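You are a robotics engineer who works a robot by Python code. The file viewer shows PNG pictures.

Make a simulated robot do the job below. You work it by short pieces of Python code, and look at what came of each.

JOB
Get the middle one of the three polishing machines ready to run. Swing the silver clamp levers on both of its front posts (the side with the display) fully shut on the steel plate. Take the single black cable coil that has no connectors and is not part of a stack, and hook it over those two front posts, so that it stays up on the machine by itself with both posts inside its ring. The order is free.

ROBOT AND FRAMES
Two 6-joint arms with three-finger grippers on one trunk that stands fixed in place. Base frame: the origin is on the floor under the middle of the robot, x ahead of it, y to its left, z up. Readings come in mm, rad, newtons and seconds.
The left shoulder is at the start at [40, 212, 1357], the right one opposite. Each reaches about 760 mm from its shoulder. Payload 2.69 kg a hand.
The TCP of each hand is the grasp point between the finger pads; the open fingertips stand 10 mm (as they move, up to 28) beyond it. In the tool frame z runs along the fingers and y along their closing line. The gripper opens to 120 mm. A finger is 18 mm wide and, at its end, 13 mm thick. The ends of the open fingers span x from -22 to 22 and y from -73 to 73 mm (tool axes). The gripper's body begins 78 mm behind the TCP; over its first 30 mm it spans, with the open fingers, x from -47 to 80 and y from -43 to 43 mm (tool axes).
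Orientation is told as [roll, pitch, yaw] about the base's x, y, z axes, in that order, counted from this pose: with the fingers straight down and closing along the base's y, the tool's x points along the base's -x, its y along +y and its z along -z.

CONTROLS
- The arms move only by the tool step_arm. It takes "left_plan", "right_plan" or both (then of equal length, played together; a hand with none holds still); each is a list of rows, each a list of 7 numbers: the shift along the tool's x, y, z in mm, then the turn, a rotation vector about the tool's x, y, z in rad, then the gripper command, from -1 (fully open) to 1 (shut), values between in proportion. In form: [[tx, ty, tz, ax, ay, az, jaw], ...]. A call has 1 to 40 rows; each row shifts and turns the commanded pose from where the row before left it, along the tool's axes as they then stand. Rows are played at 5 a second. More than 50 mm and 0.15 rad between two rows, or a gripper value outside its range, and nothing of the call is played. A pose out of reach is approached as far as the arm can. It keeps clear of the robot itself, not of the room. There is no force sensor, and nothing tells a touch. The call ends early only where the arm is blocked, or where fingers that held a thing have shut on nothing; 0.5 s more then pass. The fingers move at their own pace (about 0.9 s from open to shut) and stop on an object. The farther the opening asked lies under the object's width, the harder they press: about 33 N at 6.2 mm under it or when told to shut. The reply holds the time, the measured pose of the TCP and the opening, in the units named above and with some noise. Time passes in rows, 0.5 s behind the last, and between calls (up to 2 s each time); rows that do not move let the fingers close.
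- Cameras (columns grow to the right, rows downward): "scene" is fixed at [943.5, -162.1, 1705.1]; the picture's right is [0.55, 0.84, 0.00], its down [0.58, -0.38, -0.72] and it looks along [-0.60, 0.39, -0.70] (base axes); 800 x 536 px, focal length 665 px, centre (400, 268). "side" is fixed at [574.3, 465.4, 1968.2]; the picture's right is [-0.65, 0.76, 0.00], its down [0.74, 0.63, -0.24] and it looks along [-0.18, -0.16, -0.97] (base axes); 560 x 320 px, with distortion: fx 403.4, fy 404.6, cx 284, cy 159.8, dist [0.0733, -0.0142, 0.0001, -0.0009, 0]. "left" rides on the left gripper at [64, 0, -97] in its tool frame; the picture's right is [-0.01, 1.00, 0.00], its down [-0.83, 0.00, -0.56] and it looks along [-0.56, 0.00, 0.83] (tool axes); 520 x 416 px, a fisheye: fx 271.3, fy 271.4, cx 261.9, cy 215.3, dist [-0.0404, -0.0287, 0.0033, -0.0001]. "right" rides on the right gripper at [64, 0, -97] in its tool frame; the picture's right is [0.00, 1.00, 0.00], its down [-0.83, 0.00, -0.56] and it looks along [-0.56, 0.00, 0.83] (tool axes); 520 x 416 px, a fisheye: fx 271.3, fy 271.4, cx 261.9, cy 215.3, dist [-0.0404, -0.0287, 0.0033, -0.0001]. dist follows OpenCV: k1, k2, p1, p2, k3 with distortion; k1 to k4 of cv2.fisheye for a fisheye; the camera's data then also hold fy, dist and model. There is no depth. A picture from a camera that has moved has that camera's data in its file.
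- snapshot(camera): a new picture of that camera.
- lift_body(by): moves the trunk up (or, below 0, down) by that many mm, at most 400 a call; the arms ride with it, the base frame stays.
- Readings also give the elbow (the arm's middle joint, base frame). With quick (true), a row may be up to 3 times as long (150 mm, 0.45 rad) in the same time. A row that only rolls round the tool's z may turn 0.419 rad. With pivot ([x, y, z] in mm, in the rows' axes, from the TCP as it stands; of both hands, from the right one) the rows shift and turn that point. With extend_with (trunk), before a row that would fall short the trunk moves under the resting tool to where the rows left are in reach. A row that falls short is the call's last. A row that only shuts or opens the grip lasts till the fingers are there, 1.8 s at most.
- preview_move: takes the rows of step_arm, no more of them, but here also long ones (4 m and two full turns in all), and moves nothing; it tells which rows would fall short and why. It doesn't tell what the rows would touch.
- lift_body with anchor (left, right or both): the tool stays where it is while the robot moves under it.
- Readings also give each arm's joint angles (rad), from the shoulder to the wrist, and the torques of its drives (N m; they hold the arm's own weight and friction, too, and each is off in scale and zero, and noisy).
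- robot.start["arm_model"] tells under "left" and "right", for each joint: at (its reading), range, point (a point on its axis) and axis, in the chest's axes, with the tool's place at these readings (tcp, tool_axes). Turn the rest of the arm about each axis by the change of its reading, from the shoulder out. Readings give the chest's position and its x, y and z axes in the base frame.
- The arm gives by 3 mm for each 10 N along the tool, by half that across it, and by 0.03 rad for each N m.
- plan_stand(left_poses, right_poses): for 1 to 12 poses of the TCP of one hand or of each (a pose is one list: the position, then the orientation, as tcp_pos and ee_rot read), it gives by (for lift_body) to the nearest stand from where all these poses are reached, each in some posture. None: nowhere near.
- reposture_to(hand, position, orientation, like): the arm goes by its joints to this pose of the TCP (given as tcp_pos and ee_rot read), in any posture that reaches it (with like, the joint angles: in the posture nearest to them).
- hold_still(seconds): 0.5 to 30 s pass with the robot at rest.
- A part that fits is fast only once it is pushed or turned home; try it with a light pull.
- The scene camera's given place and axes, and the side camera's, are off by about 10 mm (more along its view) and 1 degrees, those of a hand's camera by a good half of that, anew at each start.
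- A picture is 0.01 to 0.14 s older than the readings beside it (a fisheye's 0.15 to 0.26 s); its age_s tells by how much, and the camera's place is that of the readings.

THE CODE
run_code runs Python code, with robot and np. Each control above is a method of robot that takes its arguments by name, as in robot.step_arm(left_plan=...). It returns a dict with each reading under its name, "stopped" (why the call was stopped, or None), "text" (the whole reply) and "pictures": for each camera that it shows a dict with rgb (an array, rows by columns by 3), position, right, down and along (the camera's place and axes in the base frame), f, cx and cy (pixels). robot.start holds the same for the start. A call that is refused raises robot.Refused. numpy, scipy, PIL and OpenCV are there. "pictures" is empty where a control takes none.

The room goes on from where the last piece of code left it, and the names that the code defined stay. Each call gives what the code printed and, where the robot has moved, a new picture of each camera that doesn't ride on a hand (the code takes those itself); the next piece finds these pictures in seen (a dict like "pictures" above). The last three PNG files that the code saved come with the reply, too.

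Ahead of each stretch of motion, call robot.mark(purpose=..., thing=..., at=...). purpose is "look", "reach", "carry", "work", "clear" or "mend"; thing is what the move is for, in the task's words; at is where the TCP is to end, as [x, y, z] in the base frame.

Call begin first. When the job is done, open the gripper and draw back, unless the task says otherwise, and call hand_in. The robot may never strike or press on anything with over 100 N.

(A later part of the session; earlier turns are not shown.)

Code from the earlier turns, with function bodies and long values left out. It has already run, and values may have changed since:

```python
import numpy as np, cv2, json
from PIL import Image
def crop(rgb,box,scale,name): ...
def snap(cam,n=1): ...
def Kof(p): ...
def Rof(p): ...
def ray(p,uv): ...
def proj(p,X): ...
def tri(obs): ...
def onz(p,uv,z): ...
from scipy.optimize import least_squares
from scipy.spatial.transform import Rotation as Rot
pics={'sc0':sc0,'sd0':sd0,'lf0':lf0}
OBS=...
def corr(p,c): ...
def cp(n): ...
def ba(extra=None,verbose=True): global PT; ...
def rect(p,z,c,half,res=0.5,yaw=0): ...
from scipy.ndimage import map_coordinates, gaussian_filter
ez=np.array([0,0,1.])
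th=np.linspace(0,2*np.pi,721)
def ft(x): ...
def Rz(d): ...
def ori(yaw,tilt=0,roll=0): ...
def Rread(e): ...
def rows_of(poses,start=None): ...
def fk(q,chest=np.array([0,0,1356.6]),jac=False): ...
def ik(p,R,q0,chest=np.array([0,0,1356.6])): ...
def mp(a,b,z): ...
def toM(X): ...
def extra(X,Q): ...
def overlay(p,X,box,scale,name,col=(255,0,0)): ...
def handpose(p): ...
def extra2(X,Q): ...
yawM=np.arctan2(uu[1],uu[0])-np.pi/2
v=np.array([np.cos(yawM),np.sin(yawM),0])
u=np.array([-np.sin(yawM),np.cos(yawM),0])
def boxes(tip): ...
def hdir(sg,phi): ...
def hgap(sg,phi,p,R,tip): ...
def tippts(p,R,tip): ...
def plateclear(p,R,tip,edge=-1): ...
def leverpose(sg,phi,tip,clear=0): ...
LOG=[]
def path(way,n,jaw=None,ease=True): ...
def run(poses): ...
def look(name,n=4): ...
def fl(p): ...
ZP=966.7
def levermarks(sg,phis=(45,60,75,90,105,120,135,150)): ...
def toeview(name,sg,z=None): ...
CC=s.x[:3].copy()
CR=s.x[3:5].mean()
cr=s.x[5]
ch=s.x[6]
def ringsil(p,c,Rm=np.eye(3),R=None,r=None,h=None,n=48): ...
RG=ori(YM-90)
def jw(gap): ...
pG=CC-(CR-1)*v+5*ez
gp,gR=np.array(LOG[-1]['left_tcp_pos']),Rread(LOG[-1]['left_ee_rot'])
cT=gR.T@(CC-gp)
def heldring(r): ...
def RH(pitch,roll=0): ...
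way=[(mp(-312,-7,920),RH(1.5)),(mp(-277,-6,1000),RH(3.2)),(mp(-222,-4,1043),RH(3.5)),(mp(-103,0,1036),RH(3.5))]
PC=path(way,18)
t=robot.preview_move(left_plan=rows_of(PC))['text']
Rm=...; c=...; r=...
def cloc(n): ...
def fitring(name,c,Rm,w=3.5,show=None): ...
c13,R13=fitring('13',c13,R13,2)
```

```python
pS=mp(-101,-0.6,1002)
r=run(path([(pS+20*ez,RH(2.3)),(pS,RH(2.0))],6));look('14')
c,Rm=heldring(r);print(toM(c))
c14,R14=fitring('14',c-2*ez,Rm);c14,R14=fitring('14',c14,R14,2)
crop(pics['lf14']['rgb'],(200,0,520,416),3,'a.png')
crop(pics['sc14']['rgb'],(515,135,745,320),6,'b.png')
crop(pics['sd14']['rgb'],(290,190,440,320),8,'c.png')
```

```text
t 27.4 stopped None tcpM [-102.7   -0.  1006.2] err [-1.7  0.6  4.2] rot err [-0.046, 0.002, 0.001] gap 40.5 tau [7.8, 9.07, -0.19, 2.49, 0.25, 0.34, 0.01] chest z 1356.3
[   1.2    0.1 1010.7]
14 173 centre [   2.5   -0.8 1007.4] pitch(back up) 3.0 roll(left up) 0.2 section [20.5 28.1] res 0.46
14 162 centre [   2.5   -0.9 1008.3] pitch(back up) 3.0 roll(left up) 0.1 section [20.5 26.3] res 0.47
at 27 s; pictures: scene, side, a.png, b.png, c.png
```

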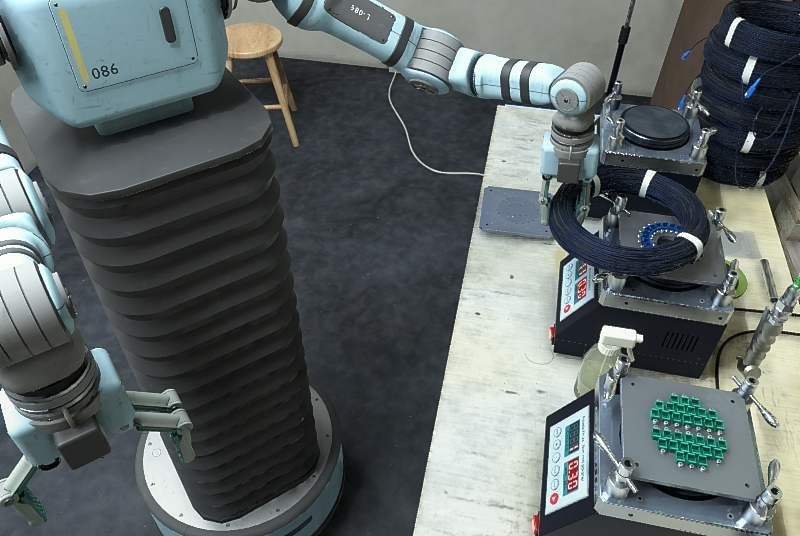

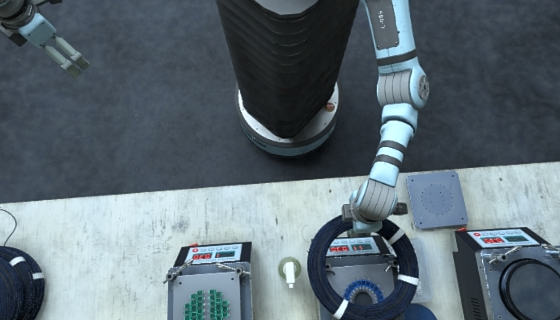

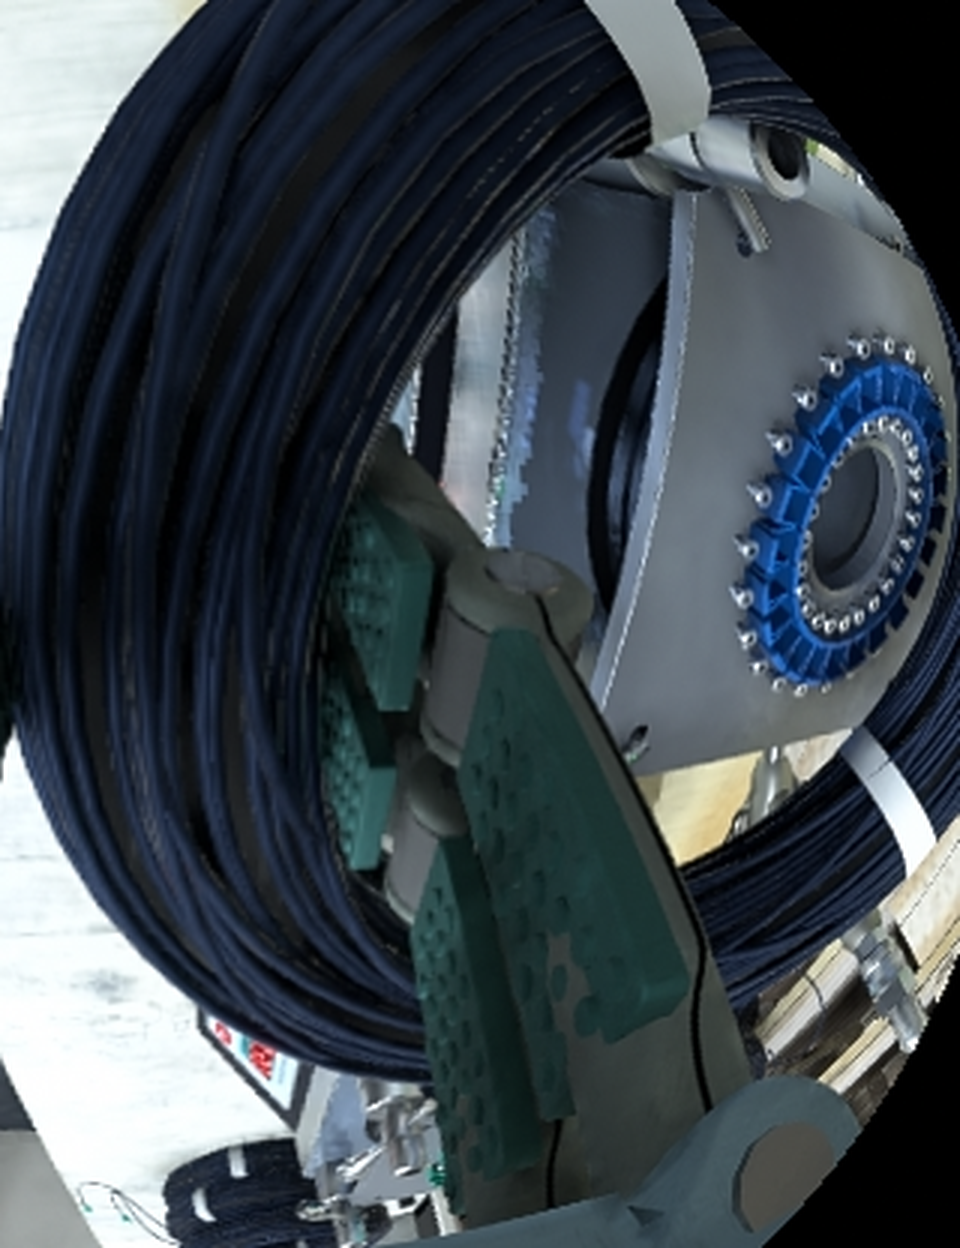

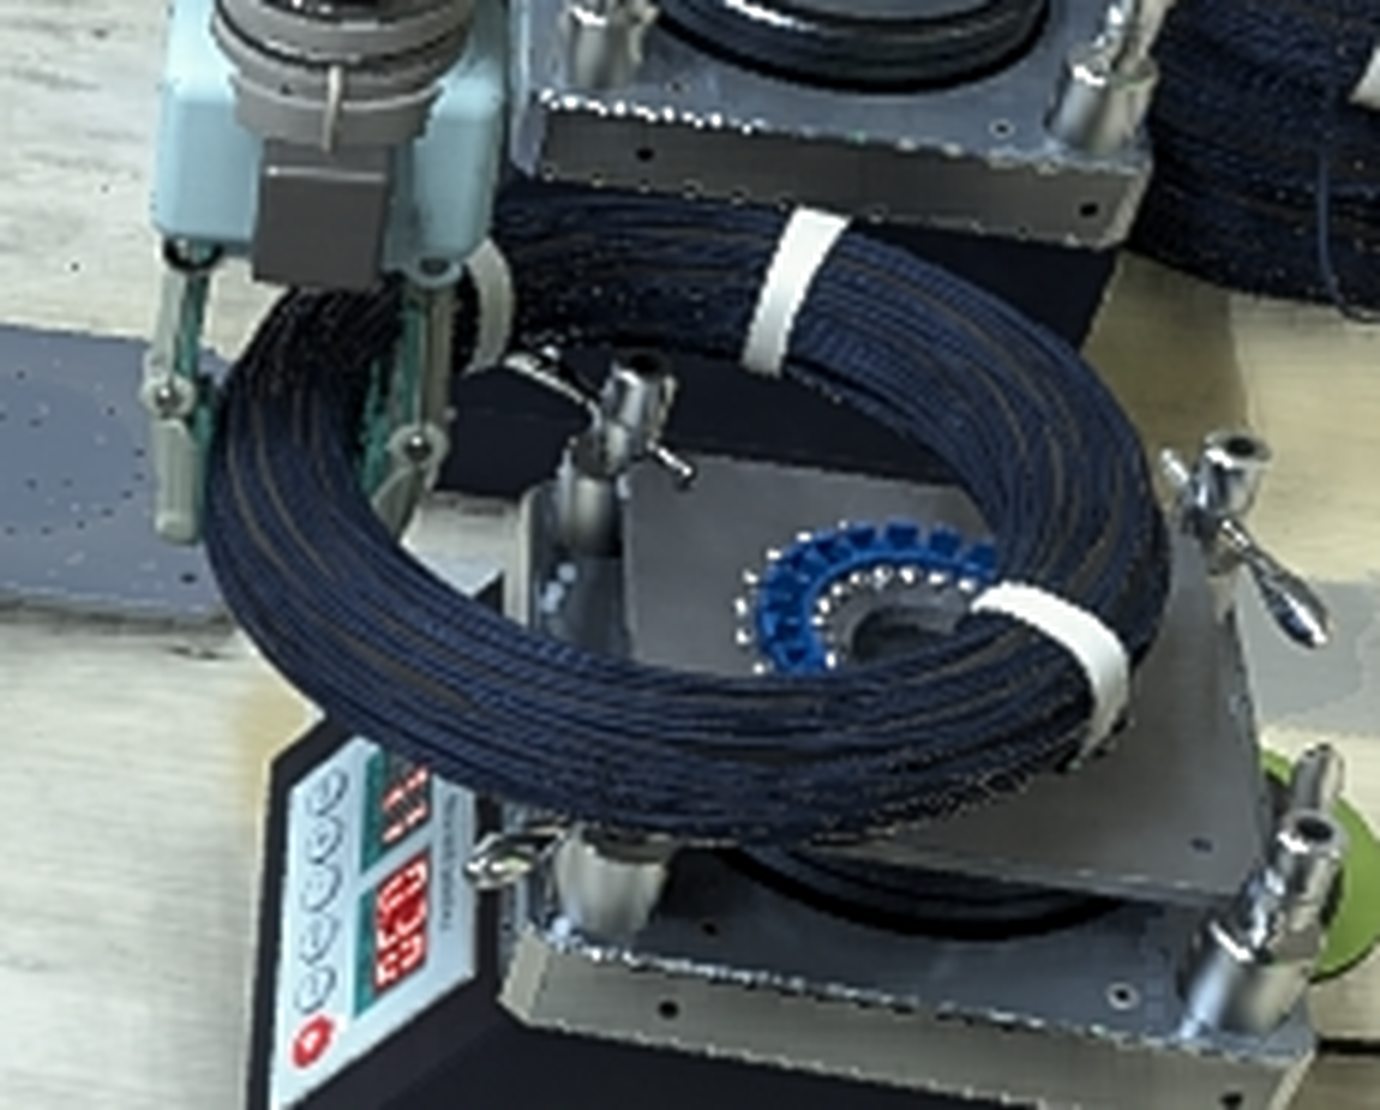

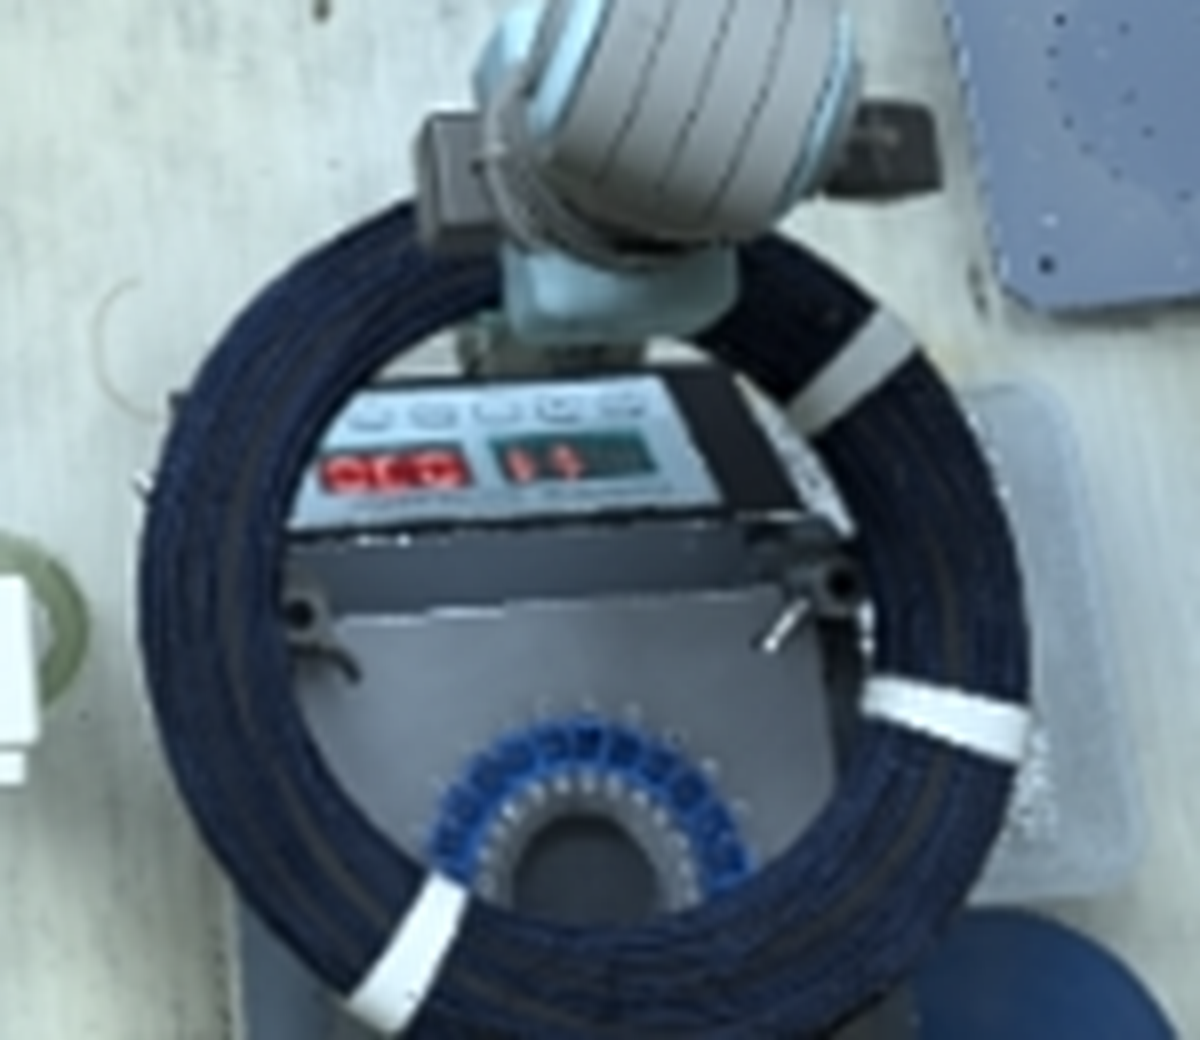

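```python
def radial(n,c,Rm):
    p=cp(n) if n[:2]=='lf' else cloc(n);g=gaussian_filter(p['rgb'][...,0].astype(float),0.6);out={}
    for X in ringsil(p,c,Rm,n=24):
        L=Rm.T@(X-c);d=np.array([L[0],L[1],0]);rr_=np.linalg.norm(d);d/=rr_;t=np.arange(-6,6.01,.1);sg=1 if rr_>CR else -1
        uv=proj(p,X+np.outer(t,Rm@d))
        if uv.min()<2 or uv[:,1].max()>g.shape[0]-2 or uv[:,0].max()>g.shape[1]-2: continue
        val=map_coordinates(g,[uv[:,1]-.5,uv[:,0]-.5],order=3);gr=np.gradient(val)*sg
        if gr.max()>0.35: out[(int(round(np.degrees(np.arctan2(d[1],d[0]))-45))%360,sg)]=round(float(t[gr.argmax()]),1)
    return out
RR_=[radial('sd0',CC,np.eye(3)),radial('sd13',c13,R13),radial('lf0',CC,np.eye(3)),radial('lf10',CC,np.eye(3))]
for a in range(0,360,15): print(a,'in',[x.get((a,-1)) for x in RR_],'out',[x.get((a,1)) for x in RR_])
ctr=(PT['hA']+PT['hB']+PT['hC']+PT['hD'])/4;print(toM(ctr))
rowsI=[]
for dz in(8,14):
    ims=[]
    for n in('sc0','sd0','lf1','lf13'):
        im=rect(cp(n),ZP+dz,ctr,65,0.3,yawM)
        for rr_ in(33,46): cv2.circle(im,(216,216),int(rr_/.3),(255,0,0),1)
        ims.append(im)
    rowsI.append(np.hstack(ims))
Image.fromarray(np.vstack(rowsI)).save('a.png')
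g=(255*(pics['lf14']['rgb']/255.)**0.6).astype(np.uint8);crop(g,(380,0,510,110),10,'b.png')
g=(255*(pics['sc14']['rgb']/255.)**0.6).astype(np.uint8);crop(g,(575,160,665,235),14,'c.png')
```

```text
0 in [0.2, 1.0, -0.0, -1.1] out [1.0, None, -0.5, -3.5]
15 in [0.6, 5.7, 0.3, 1.2] out [2.1, None, 0.6, None]
30 in [1.0, -1.0, -0.0, 1.6] out [2.8, None, 0.8, None]
45 in [1.9, -0.8, -0.0, 1.2] out [2.1, None, -1.0, None]
60 in [0.6, -0.6, -0.3, 0.9] out [1.8, 0.6, -0.0, None]
75 in [-0.6, -0.8, -0.7, 1.4] out [0.7, 0.5, 0.7, None]
90 in [0.2, -0.1, -0.5, 1.2] out [0.1, 0.2, 0.5, None]
105 in [-0.7, -0.8, 0.5, 5.4] out [-0.1, 0.2, 0.7, None]
120 in [None, -1.0, -1.6, -3.8] out [None, 0.9, 0.3, None]
135 in [-0.4, -0.4, 3.2, 1.3] out [0.3, -0.2, 2.0, 1.9]
150 in [None, -3.1, -0.3, 0.4] out [None, None, 2.8, -4.7]
165 in [-1.2, 6.0, 1.6, -0.0] out [None, -1.8, -0.0, -6.0]
180 in [-2.0, None, -1.1, -0.4] out [None, 1.2, -0.3, 0.6]
195 in [-1.4, 0.6, -0.2, 0.7] out [None, -1.6, -0.8, -5.5]
210 in [0.3, 0.2, -0.3, -0.1] out [None, -1.4, -0.5, -4.7]
225 in [-1.4, -0.4, 0.7, -0.5] out [None, -0.3, -1.5, -3.1]
240 in [None, -1.7, 1.7, 5.1] out [None, 0.8, -0.2, -2.6]
255 in [-1.3, -5.7, 1.8, 4.8] out [-0.2, 1.1, 0.5, -0.9]
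270 in [-0.3, -4.0, 1.0, 6.0] out [-0.8, -0.2, None, -1.3]
285 in [0.9, 0.2, 0.8, None] out [-0.6, -0.0, None, None]
300 in [0.2, 0.1, 0.9, None] out [-0.8, -0.0, 1.1, None]
315 in [-0.1, -0.2, -4.8, -5.6] out [-0.8, -0.2, 0.8, -0.9]
330 in [None, None, -1.3, -3.7] out [-0.1, None, 1.0, None]
345 in [-0.2, -0.0, 0.2, -2.2] out [0.1, None, 0.7, None]
[ 81.4  -0.3 966.7]
at 27 s; pictures: a.png, b.png, c.png
```

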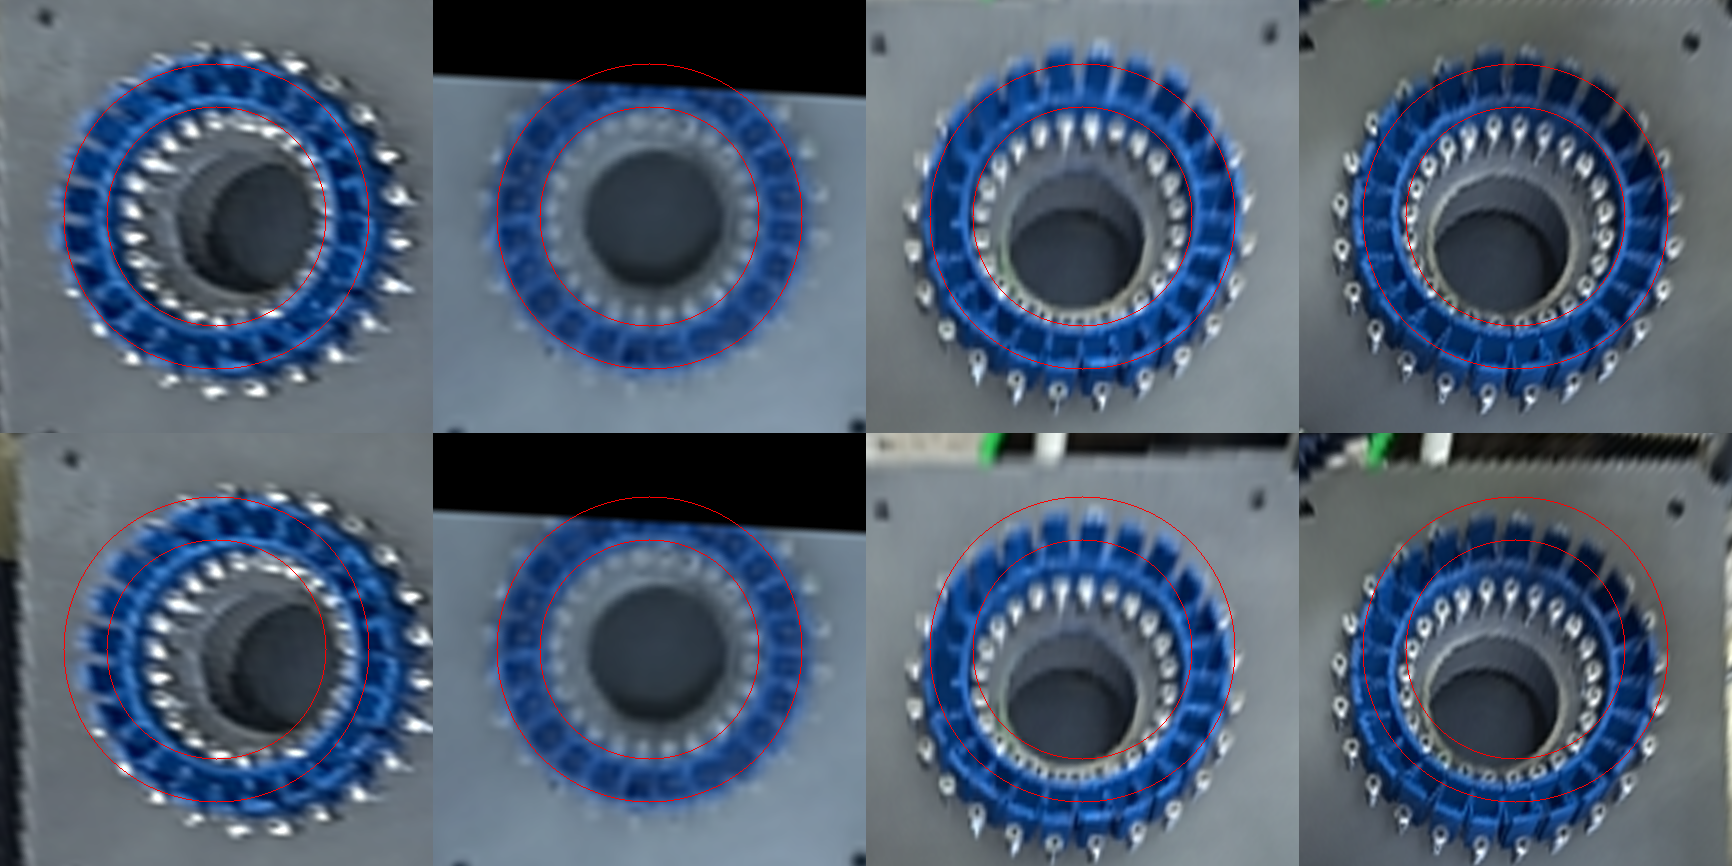

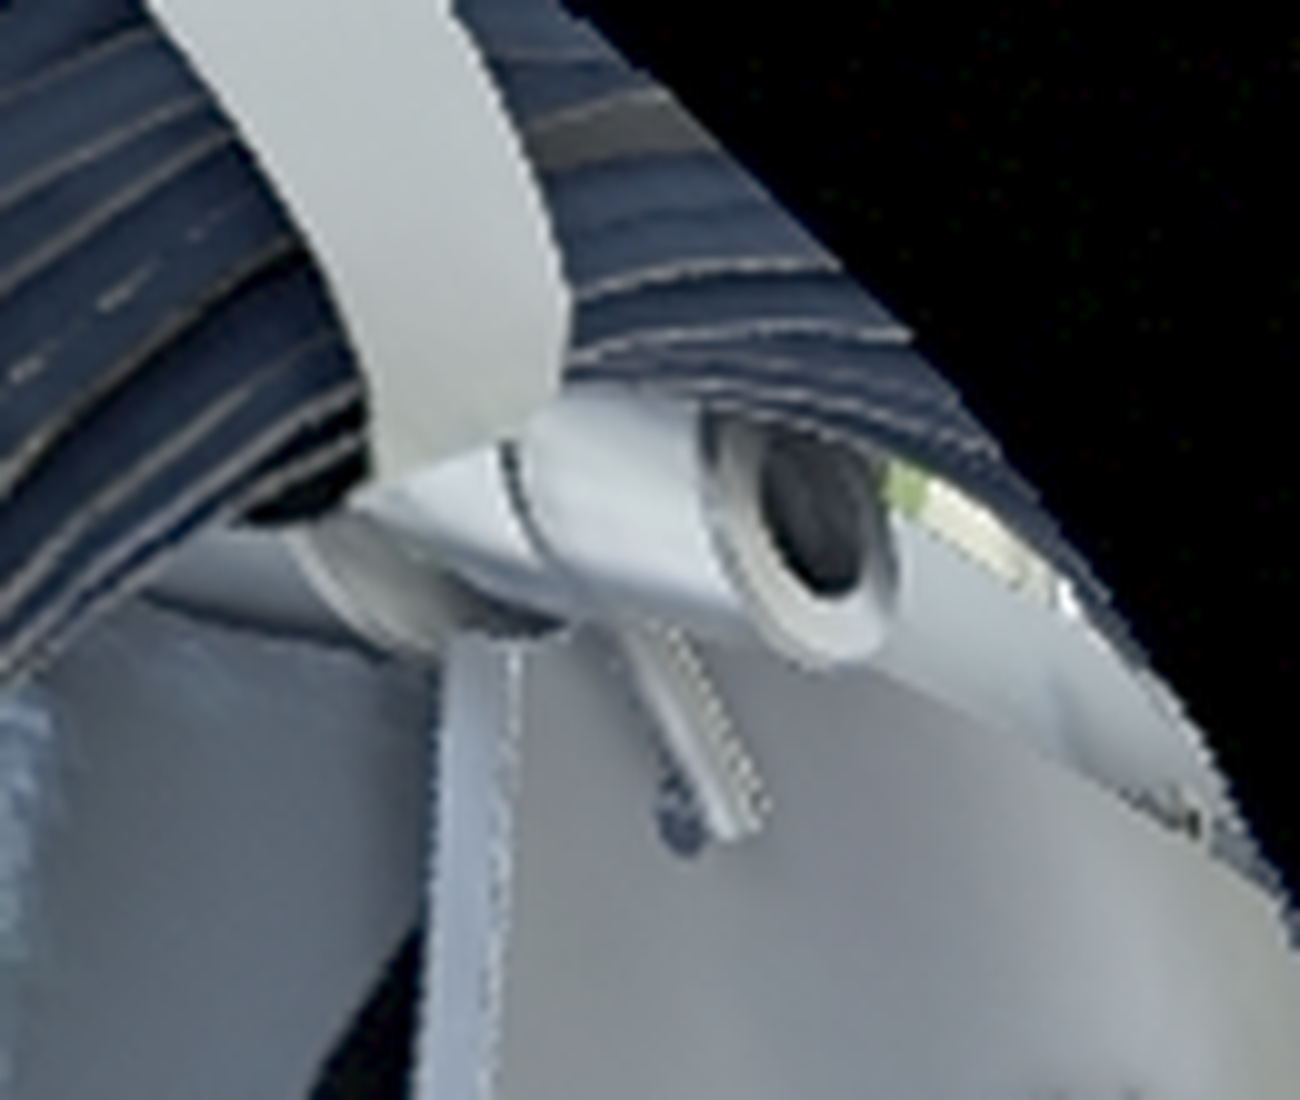

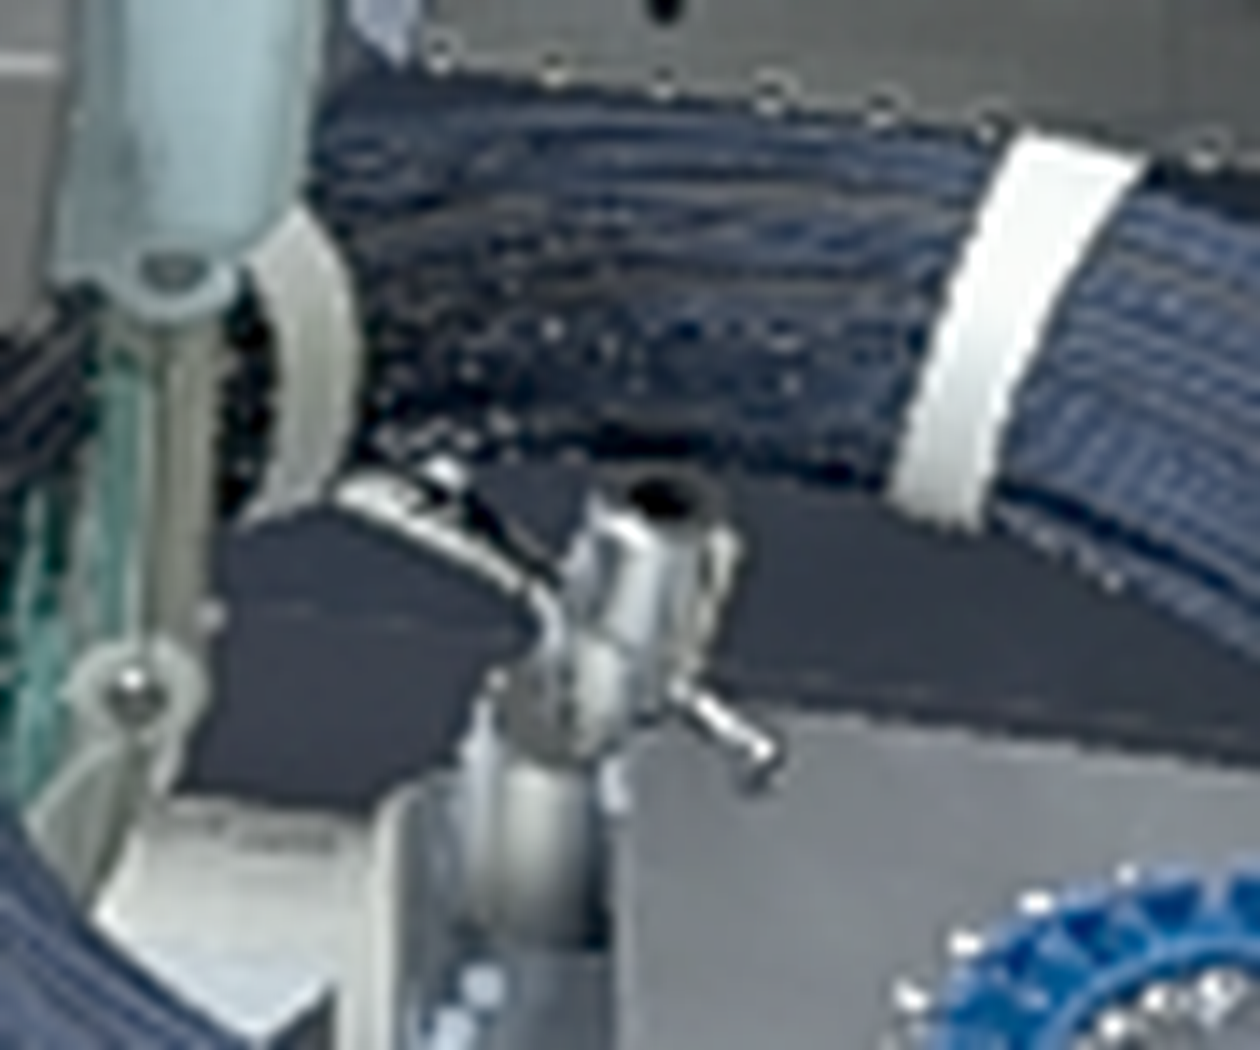

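```python
pF=mp(-98,0,1023);RF=RH(-5.4)
PF=path([(pF,RF)],5)
t=robot.preview_move(left_plan=rows_of(PF+[(mp(-100,0,1080),RH(0),0),(mp(-190,40,1120),RH(12),0)]))['text'];print(t)
r=run(PF);look('15')
c,Rm=heldring(r);print(toM(c))
c15,R15=fitring('15',c-2*ez,Rm);c15,R15=fitring('15',c15,R15,2)
def bright(n,gm=0.7): return (255*(pics[n]['rgb']/255.)**gm).astype(np.uint8)
crop(bright('lf15'),(200,0,520,416),3,'a.png')
crop(bright('sc15'),(515,135,745,320),6,'b.png')
crop(bright('sd15'),(290,190,440,320),8,'c.png')
```

```text
left hand would fall short: row 7 (row 7: the arm can't take that pose from this posture; short by 36.0 mm and 0.07 rad; the last pose is in reach with the trunk moved by -200.0 mm; with extend_with the robot looks for a place from which the rows are in reach)
t 28.6 stopped None tcpM [-100.2   -0.3 1021. ] err [-2.2 -0.3 -2. ] rot err [-0.007, 0.003, 0.003] gap 40.5 tau [13.27, 11.47, 0.34, 5.5, 0.14, 0.62, -0.05] chest z 1355.5
[   3.1   -0.4 1008.1]
15 154 centre [   4.    -0.5 1004.5] pitch(back up) -7.0 roll(left up) 0.4 section [20.7 29. ] res 0.49
15 154 centre [   4.    -0.5 1004.3] pitch(back up) -6.8 roll(left up) 0.3 section [20.7 28.7] res 0.4
at 29 s; pictures: scene, side, a.png, b.png, c.png
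```

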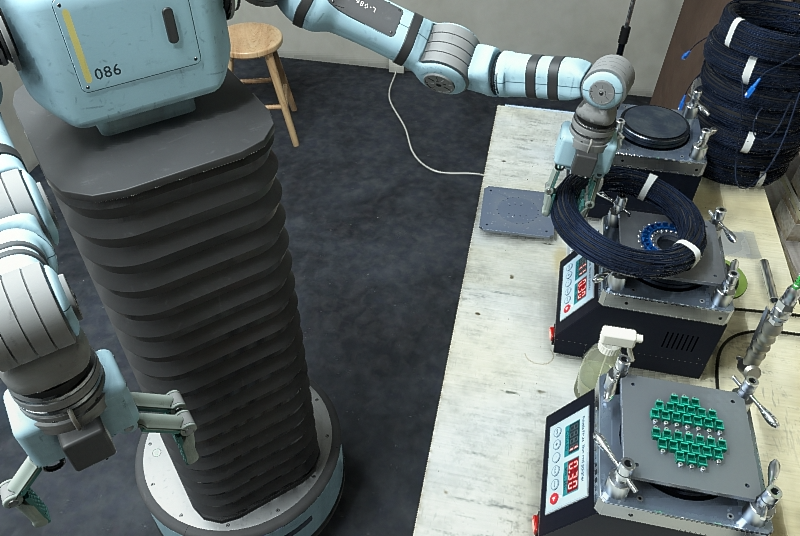

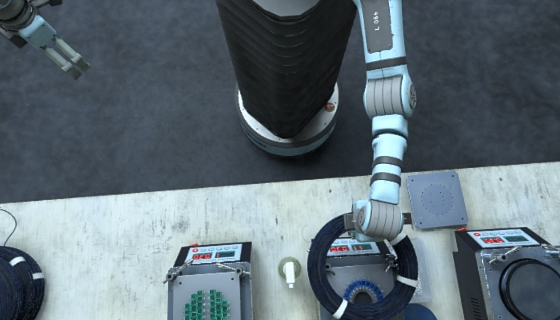

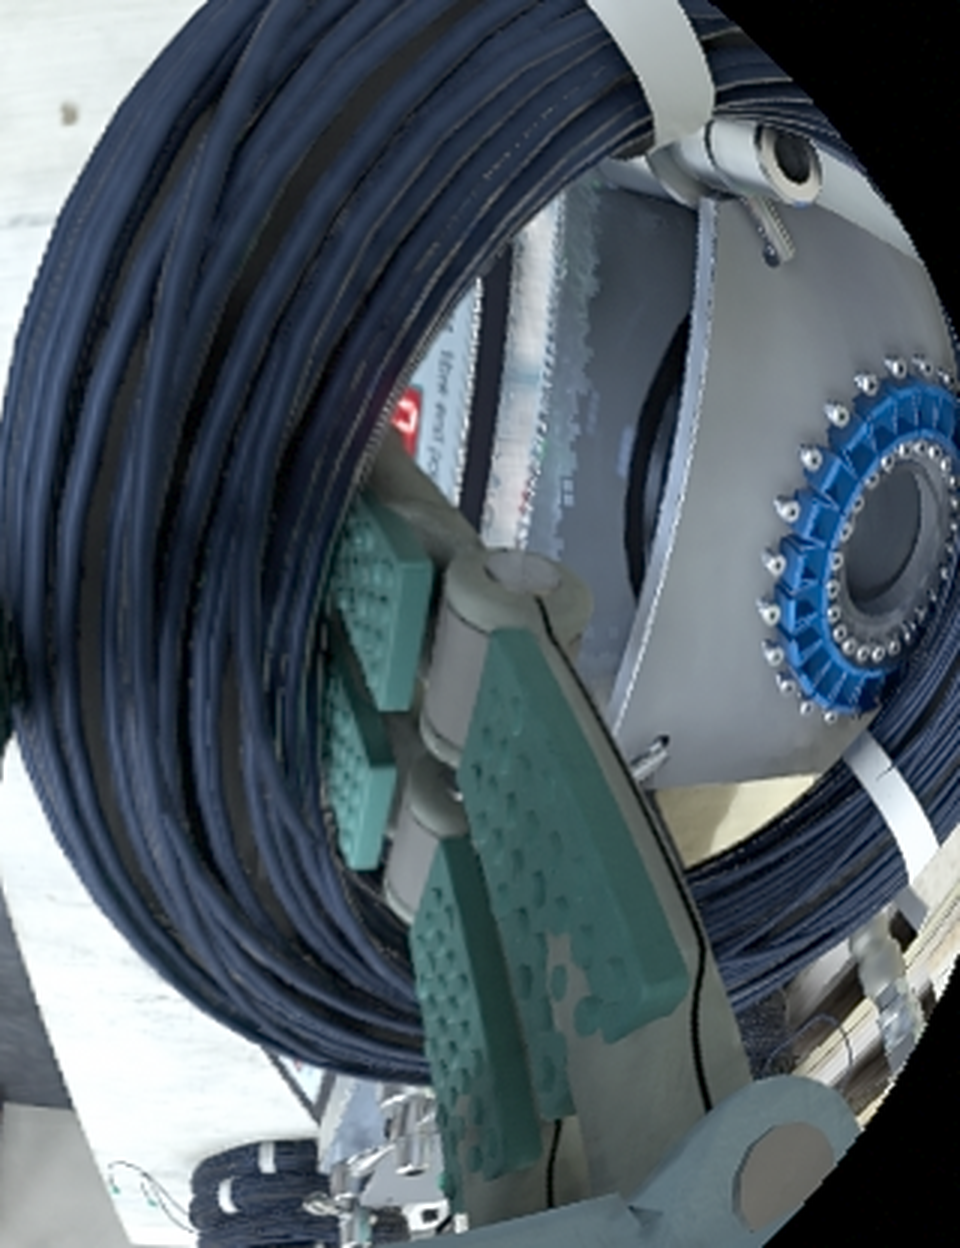

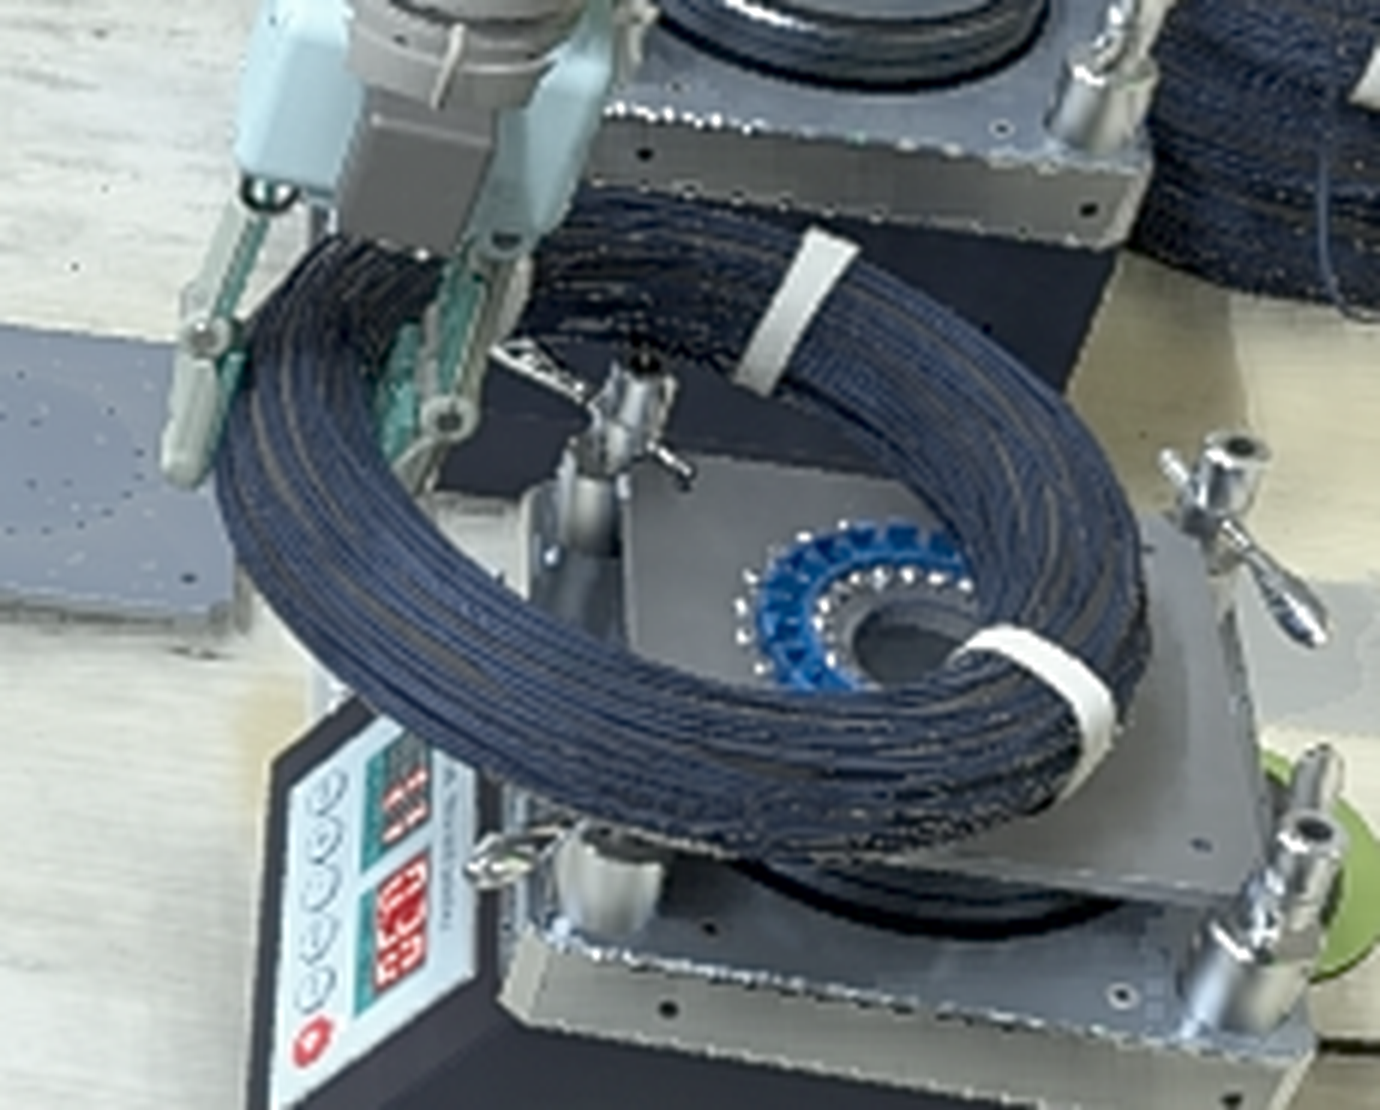

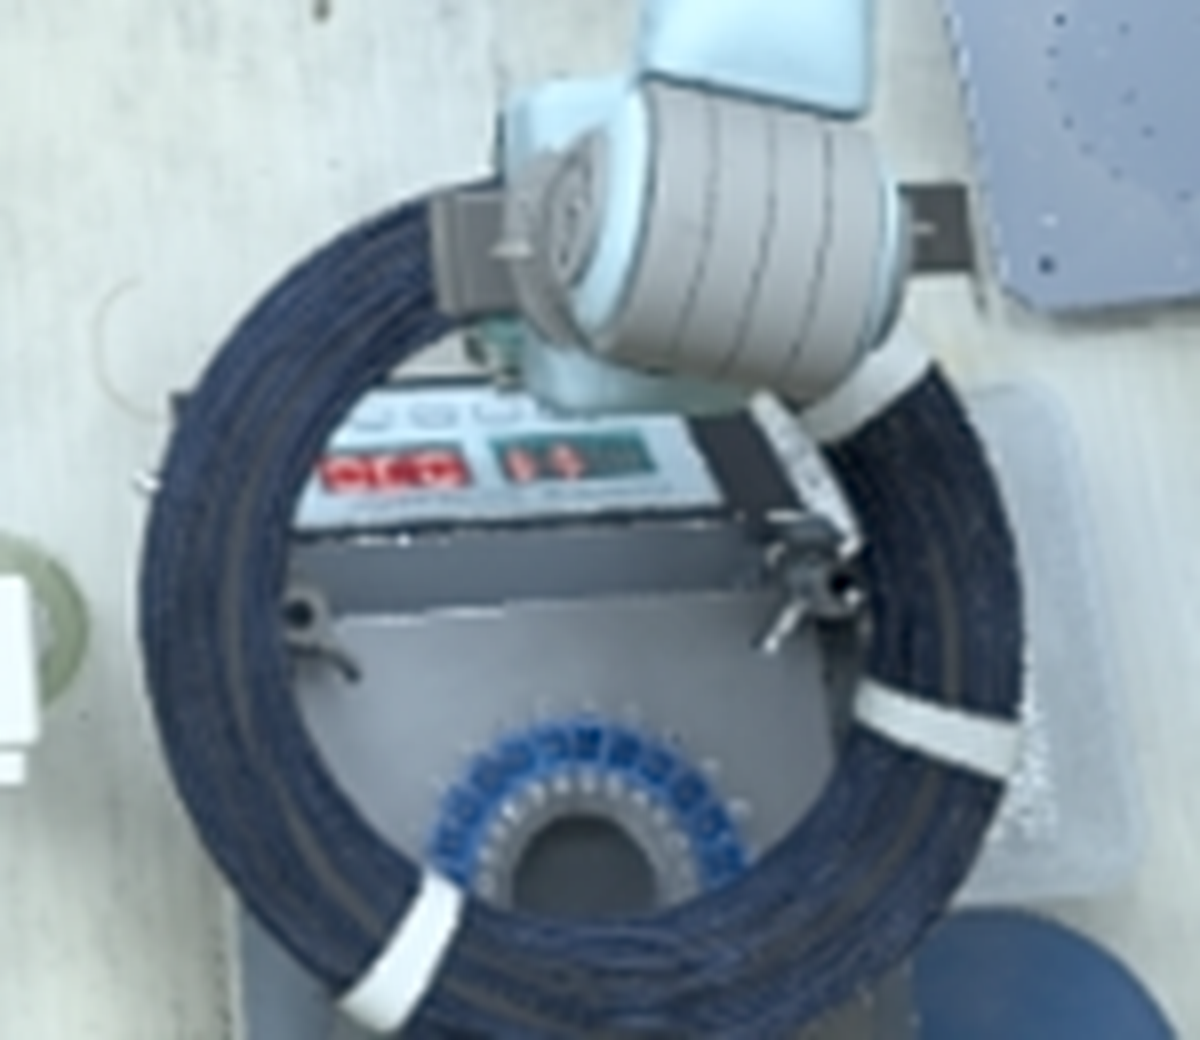

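```python
pE=mp(-165,0,1100)
robot.mark(purpose="clear",thing="single black cable coil on the two front posts",at=fl(pE))
r=run([(pF,RF,jw(76))]);look('16')
c16,R16=fitring('16',c15,R15);c16,R16=fitring('16',c16,R16,2)
crop(bright('lf16'),(150,0,520,416),3,'a.png')
crop(bright('sc16'),(515,135,745,320),6,'b.png')
crop(bright('sd16'),(290,190,440,320),8,'c.png')
```

```text
t 29.5 stopped None tcpM [ -99.6    0.3 1022.2] err [-1.6  0.3 -0.8] rot err [-0.001, -0.002, 0.005] gap 75.6 tau [11.25, 8.72, 0.13, 3.93, 0.15, 0.02, -0.1] chest z 1355.9
16 156 centre [   3.8   -0.3 1004.4] pitch(back up) -7.0 roll(left up) 0.1 section [20.8 28.8] res 0.39
16 151 centre [   3.8   -0.3 1004.5] pitch(back up) -7.0 roll(left up) 0.1 section [20.8 28.3] res 0.33
at 30 s; pictures: scene, side, a.png, b.png, c.png
```

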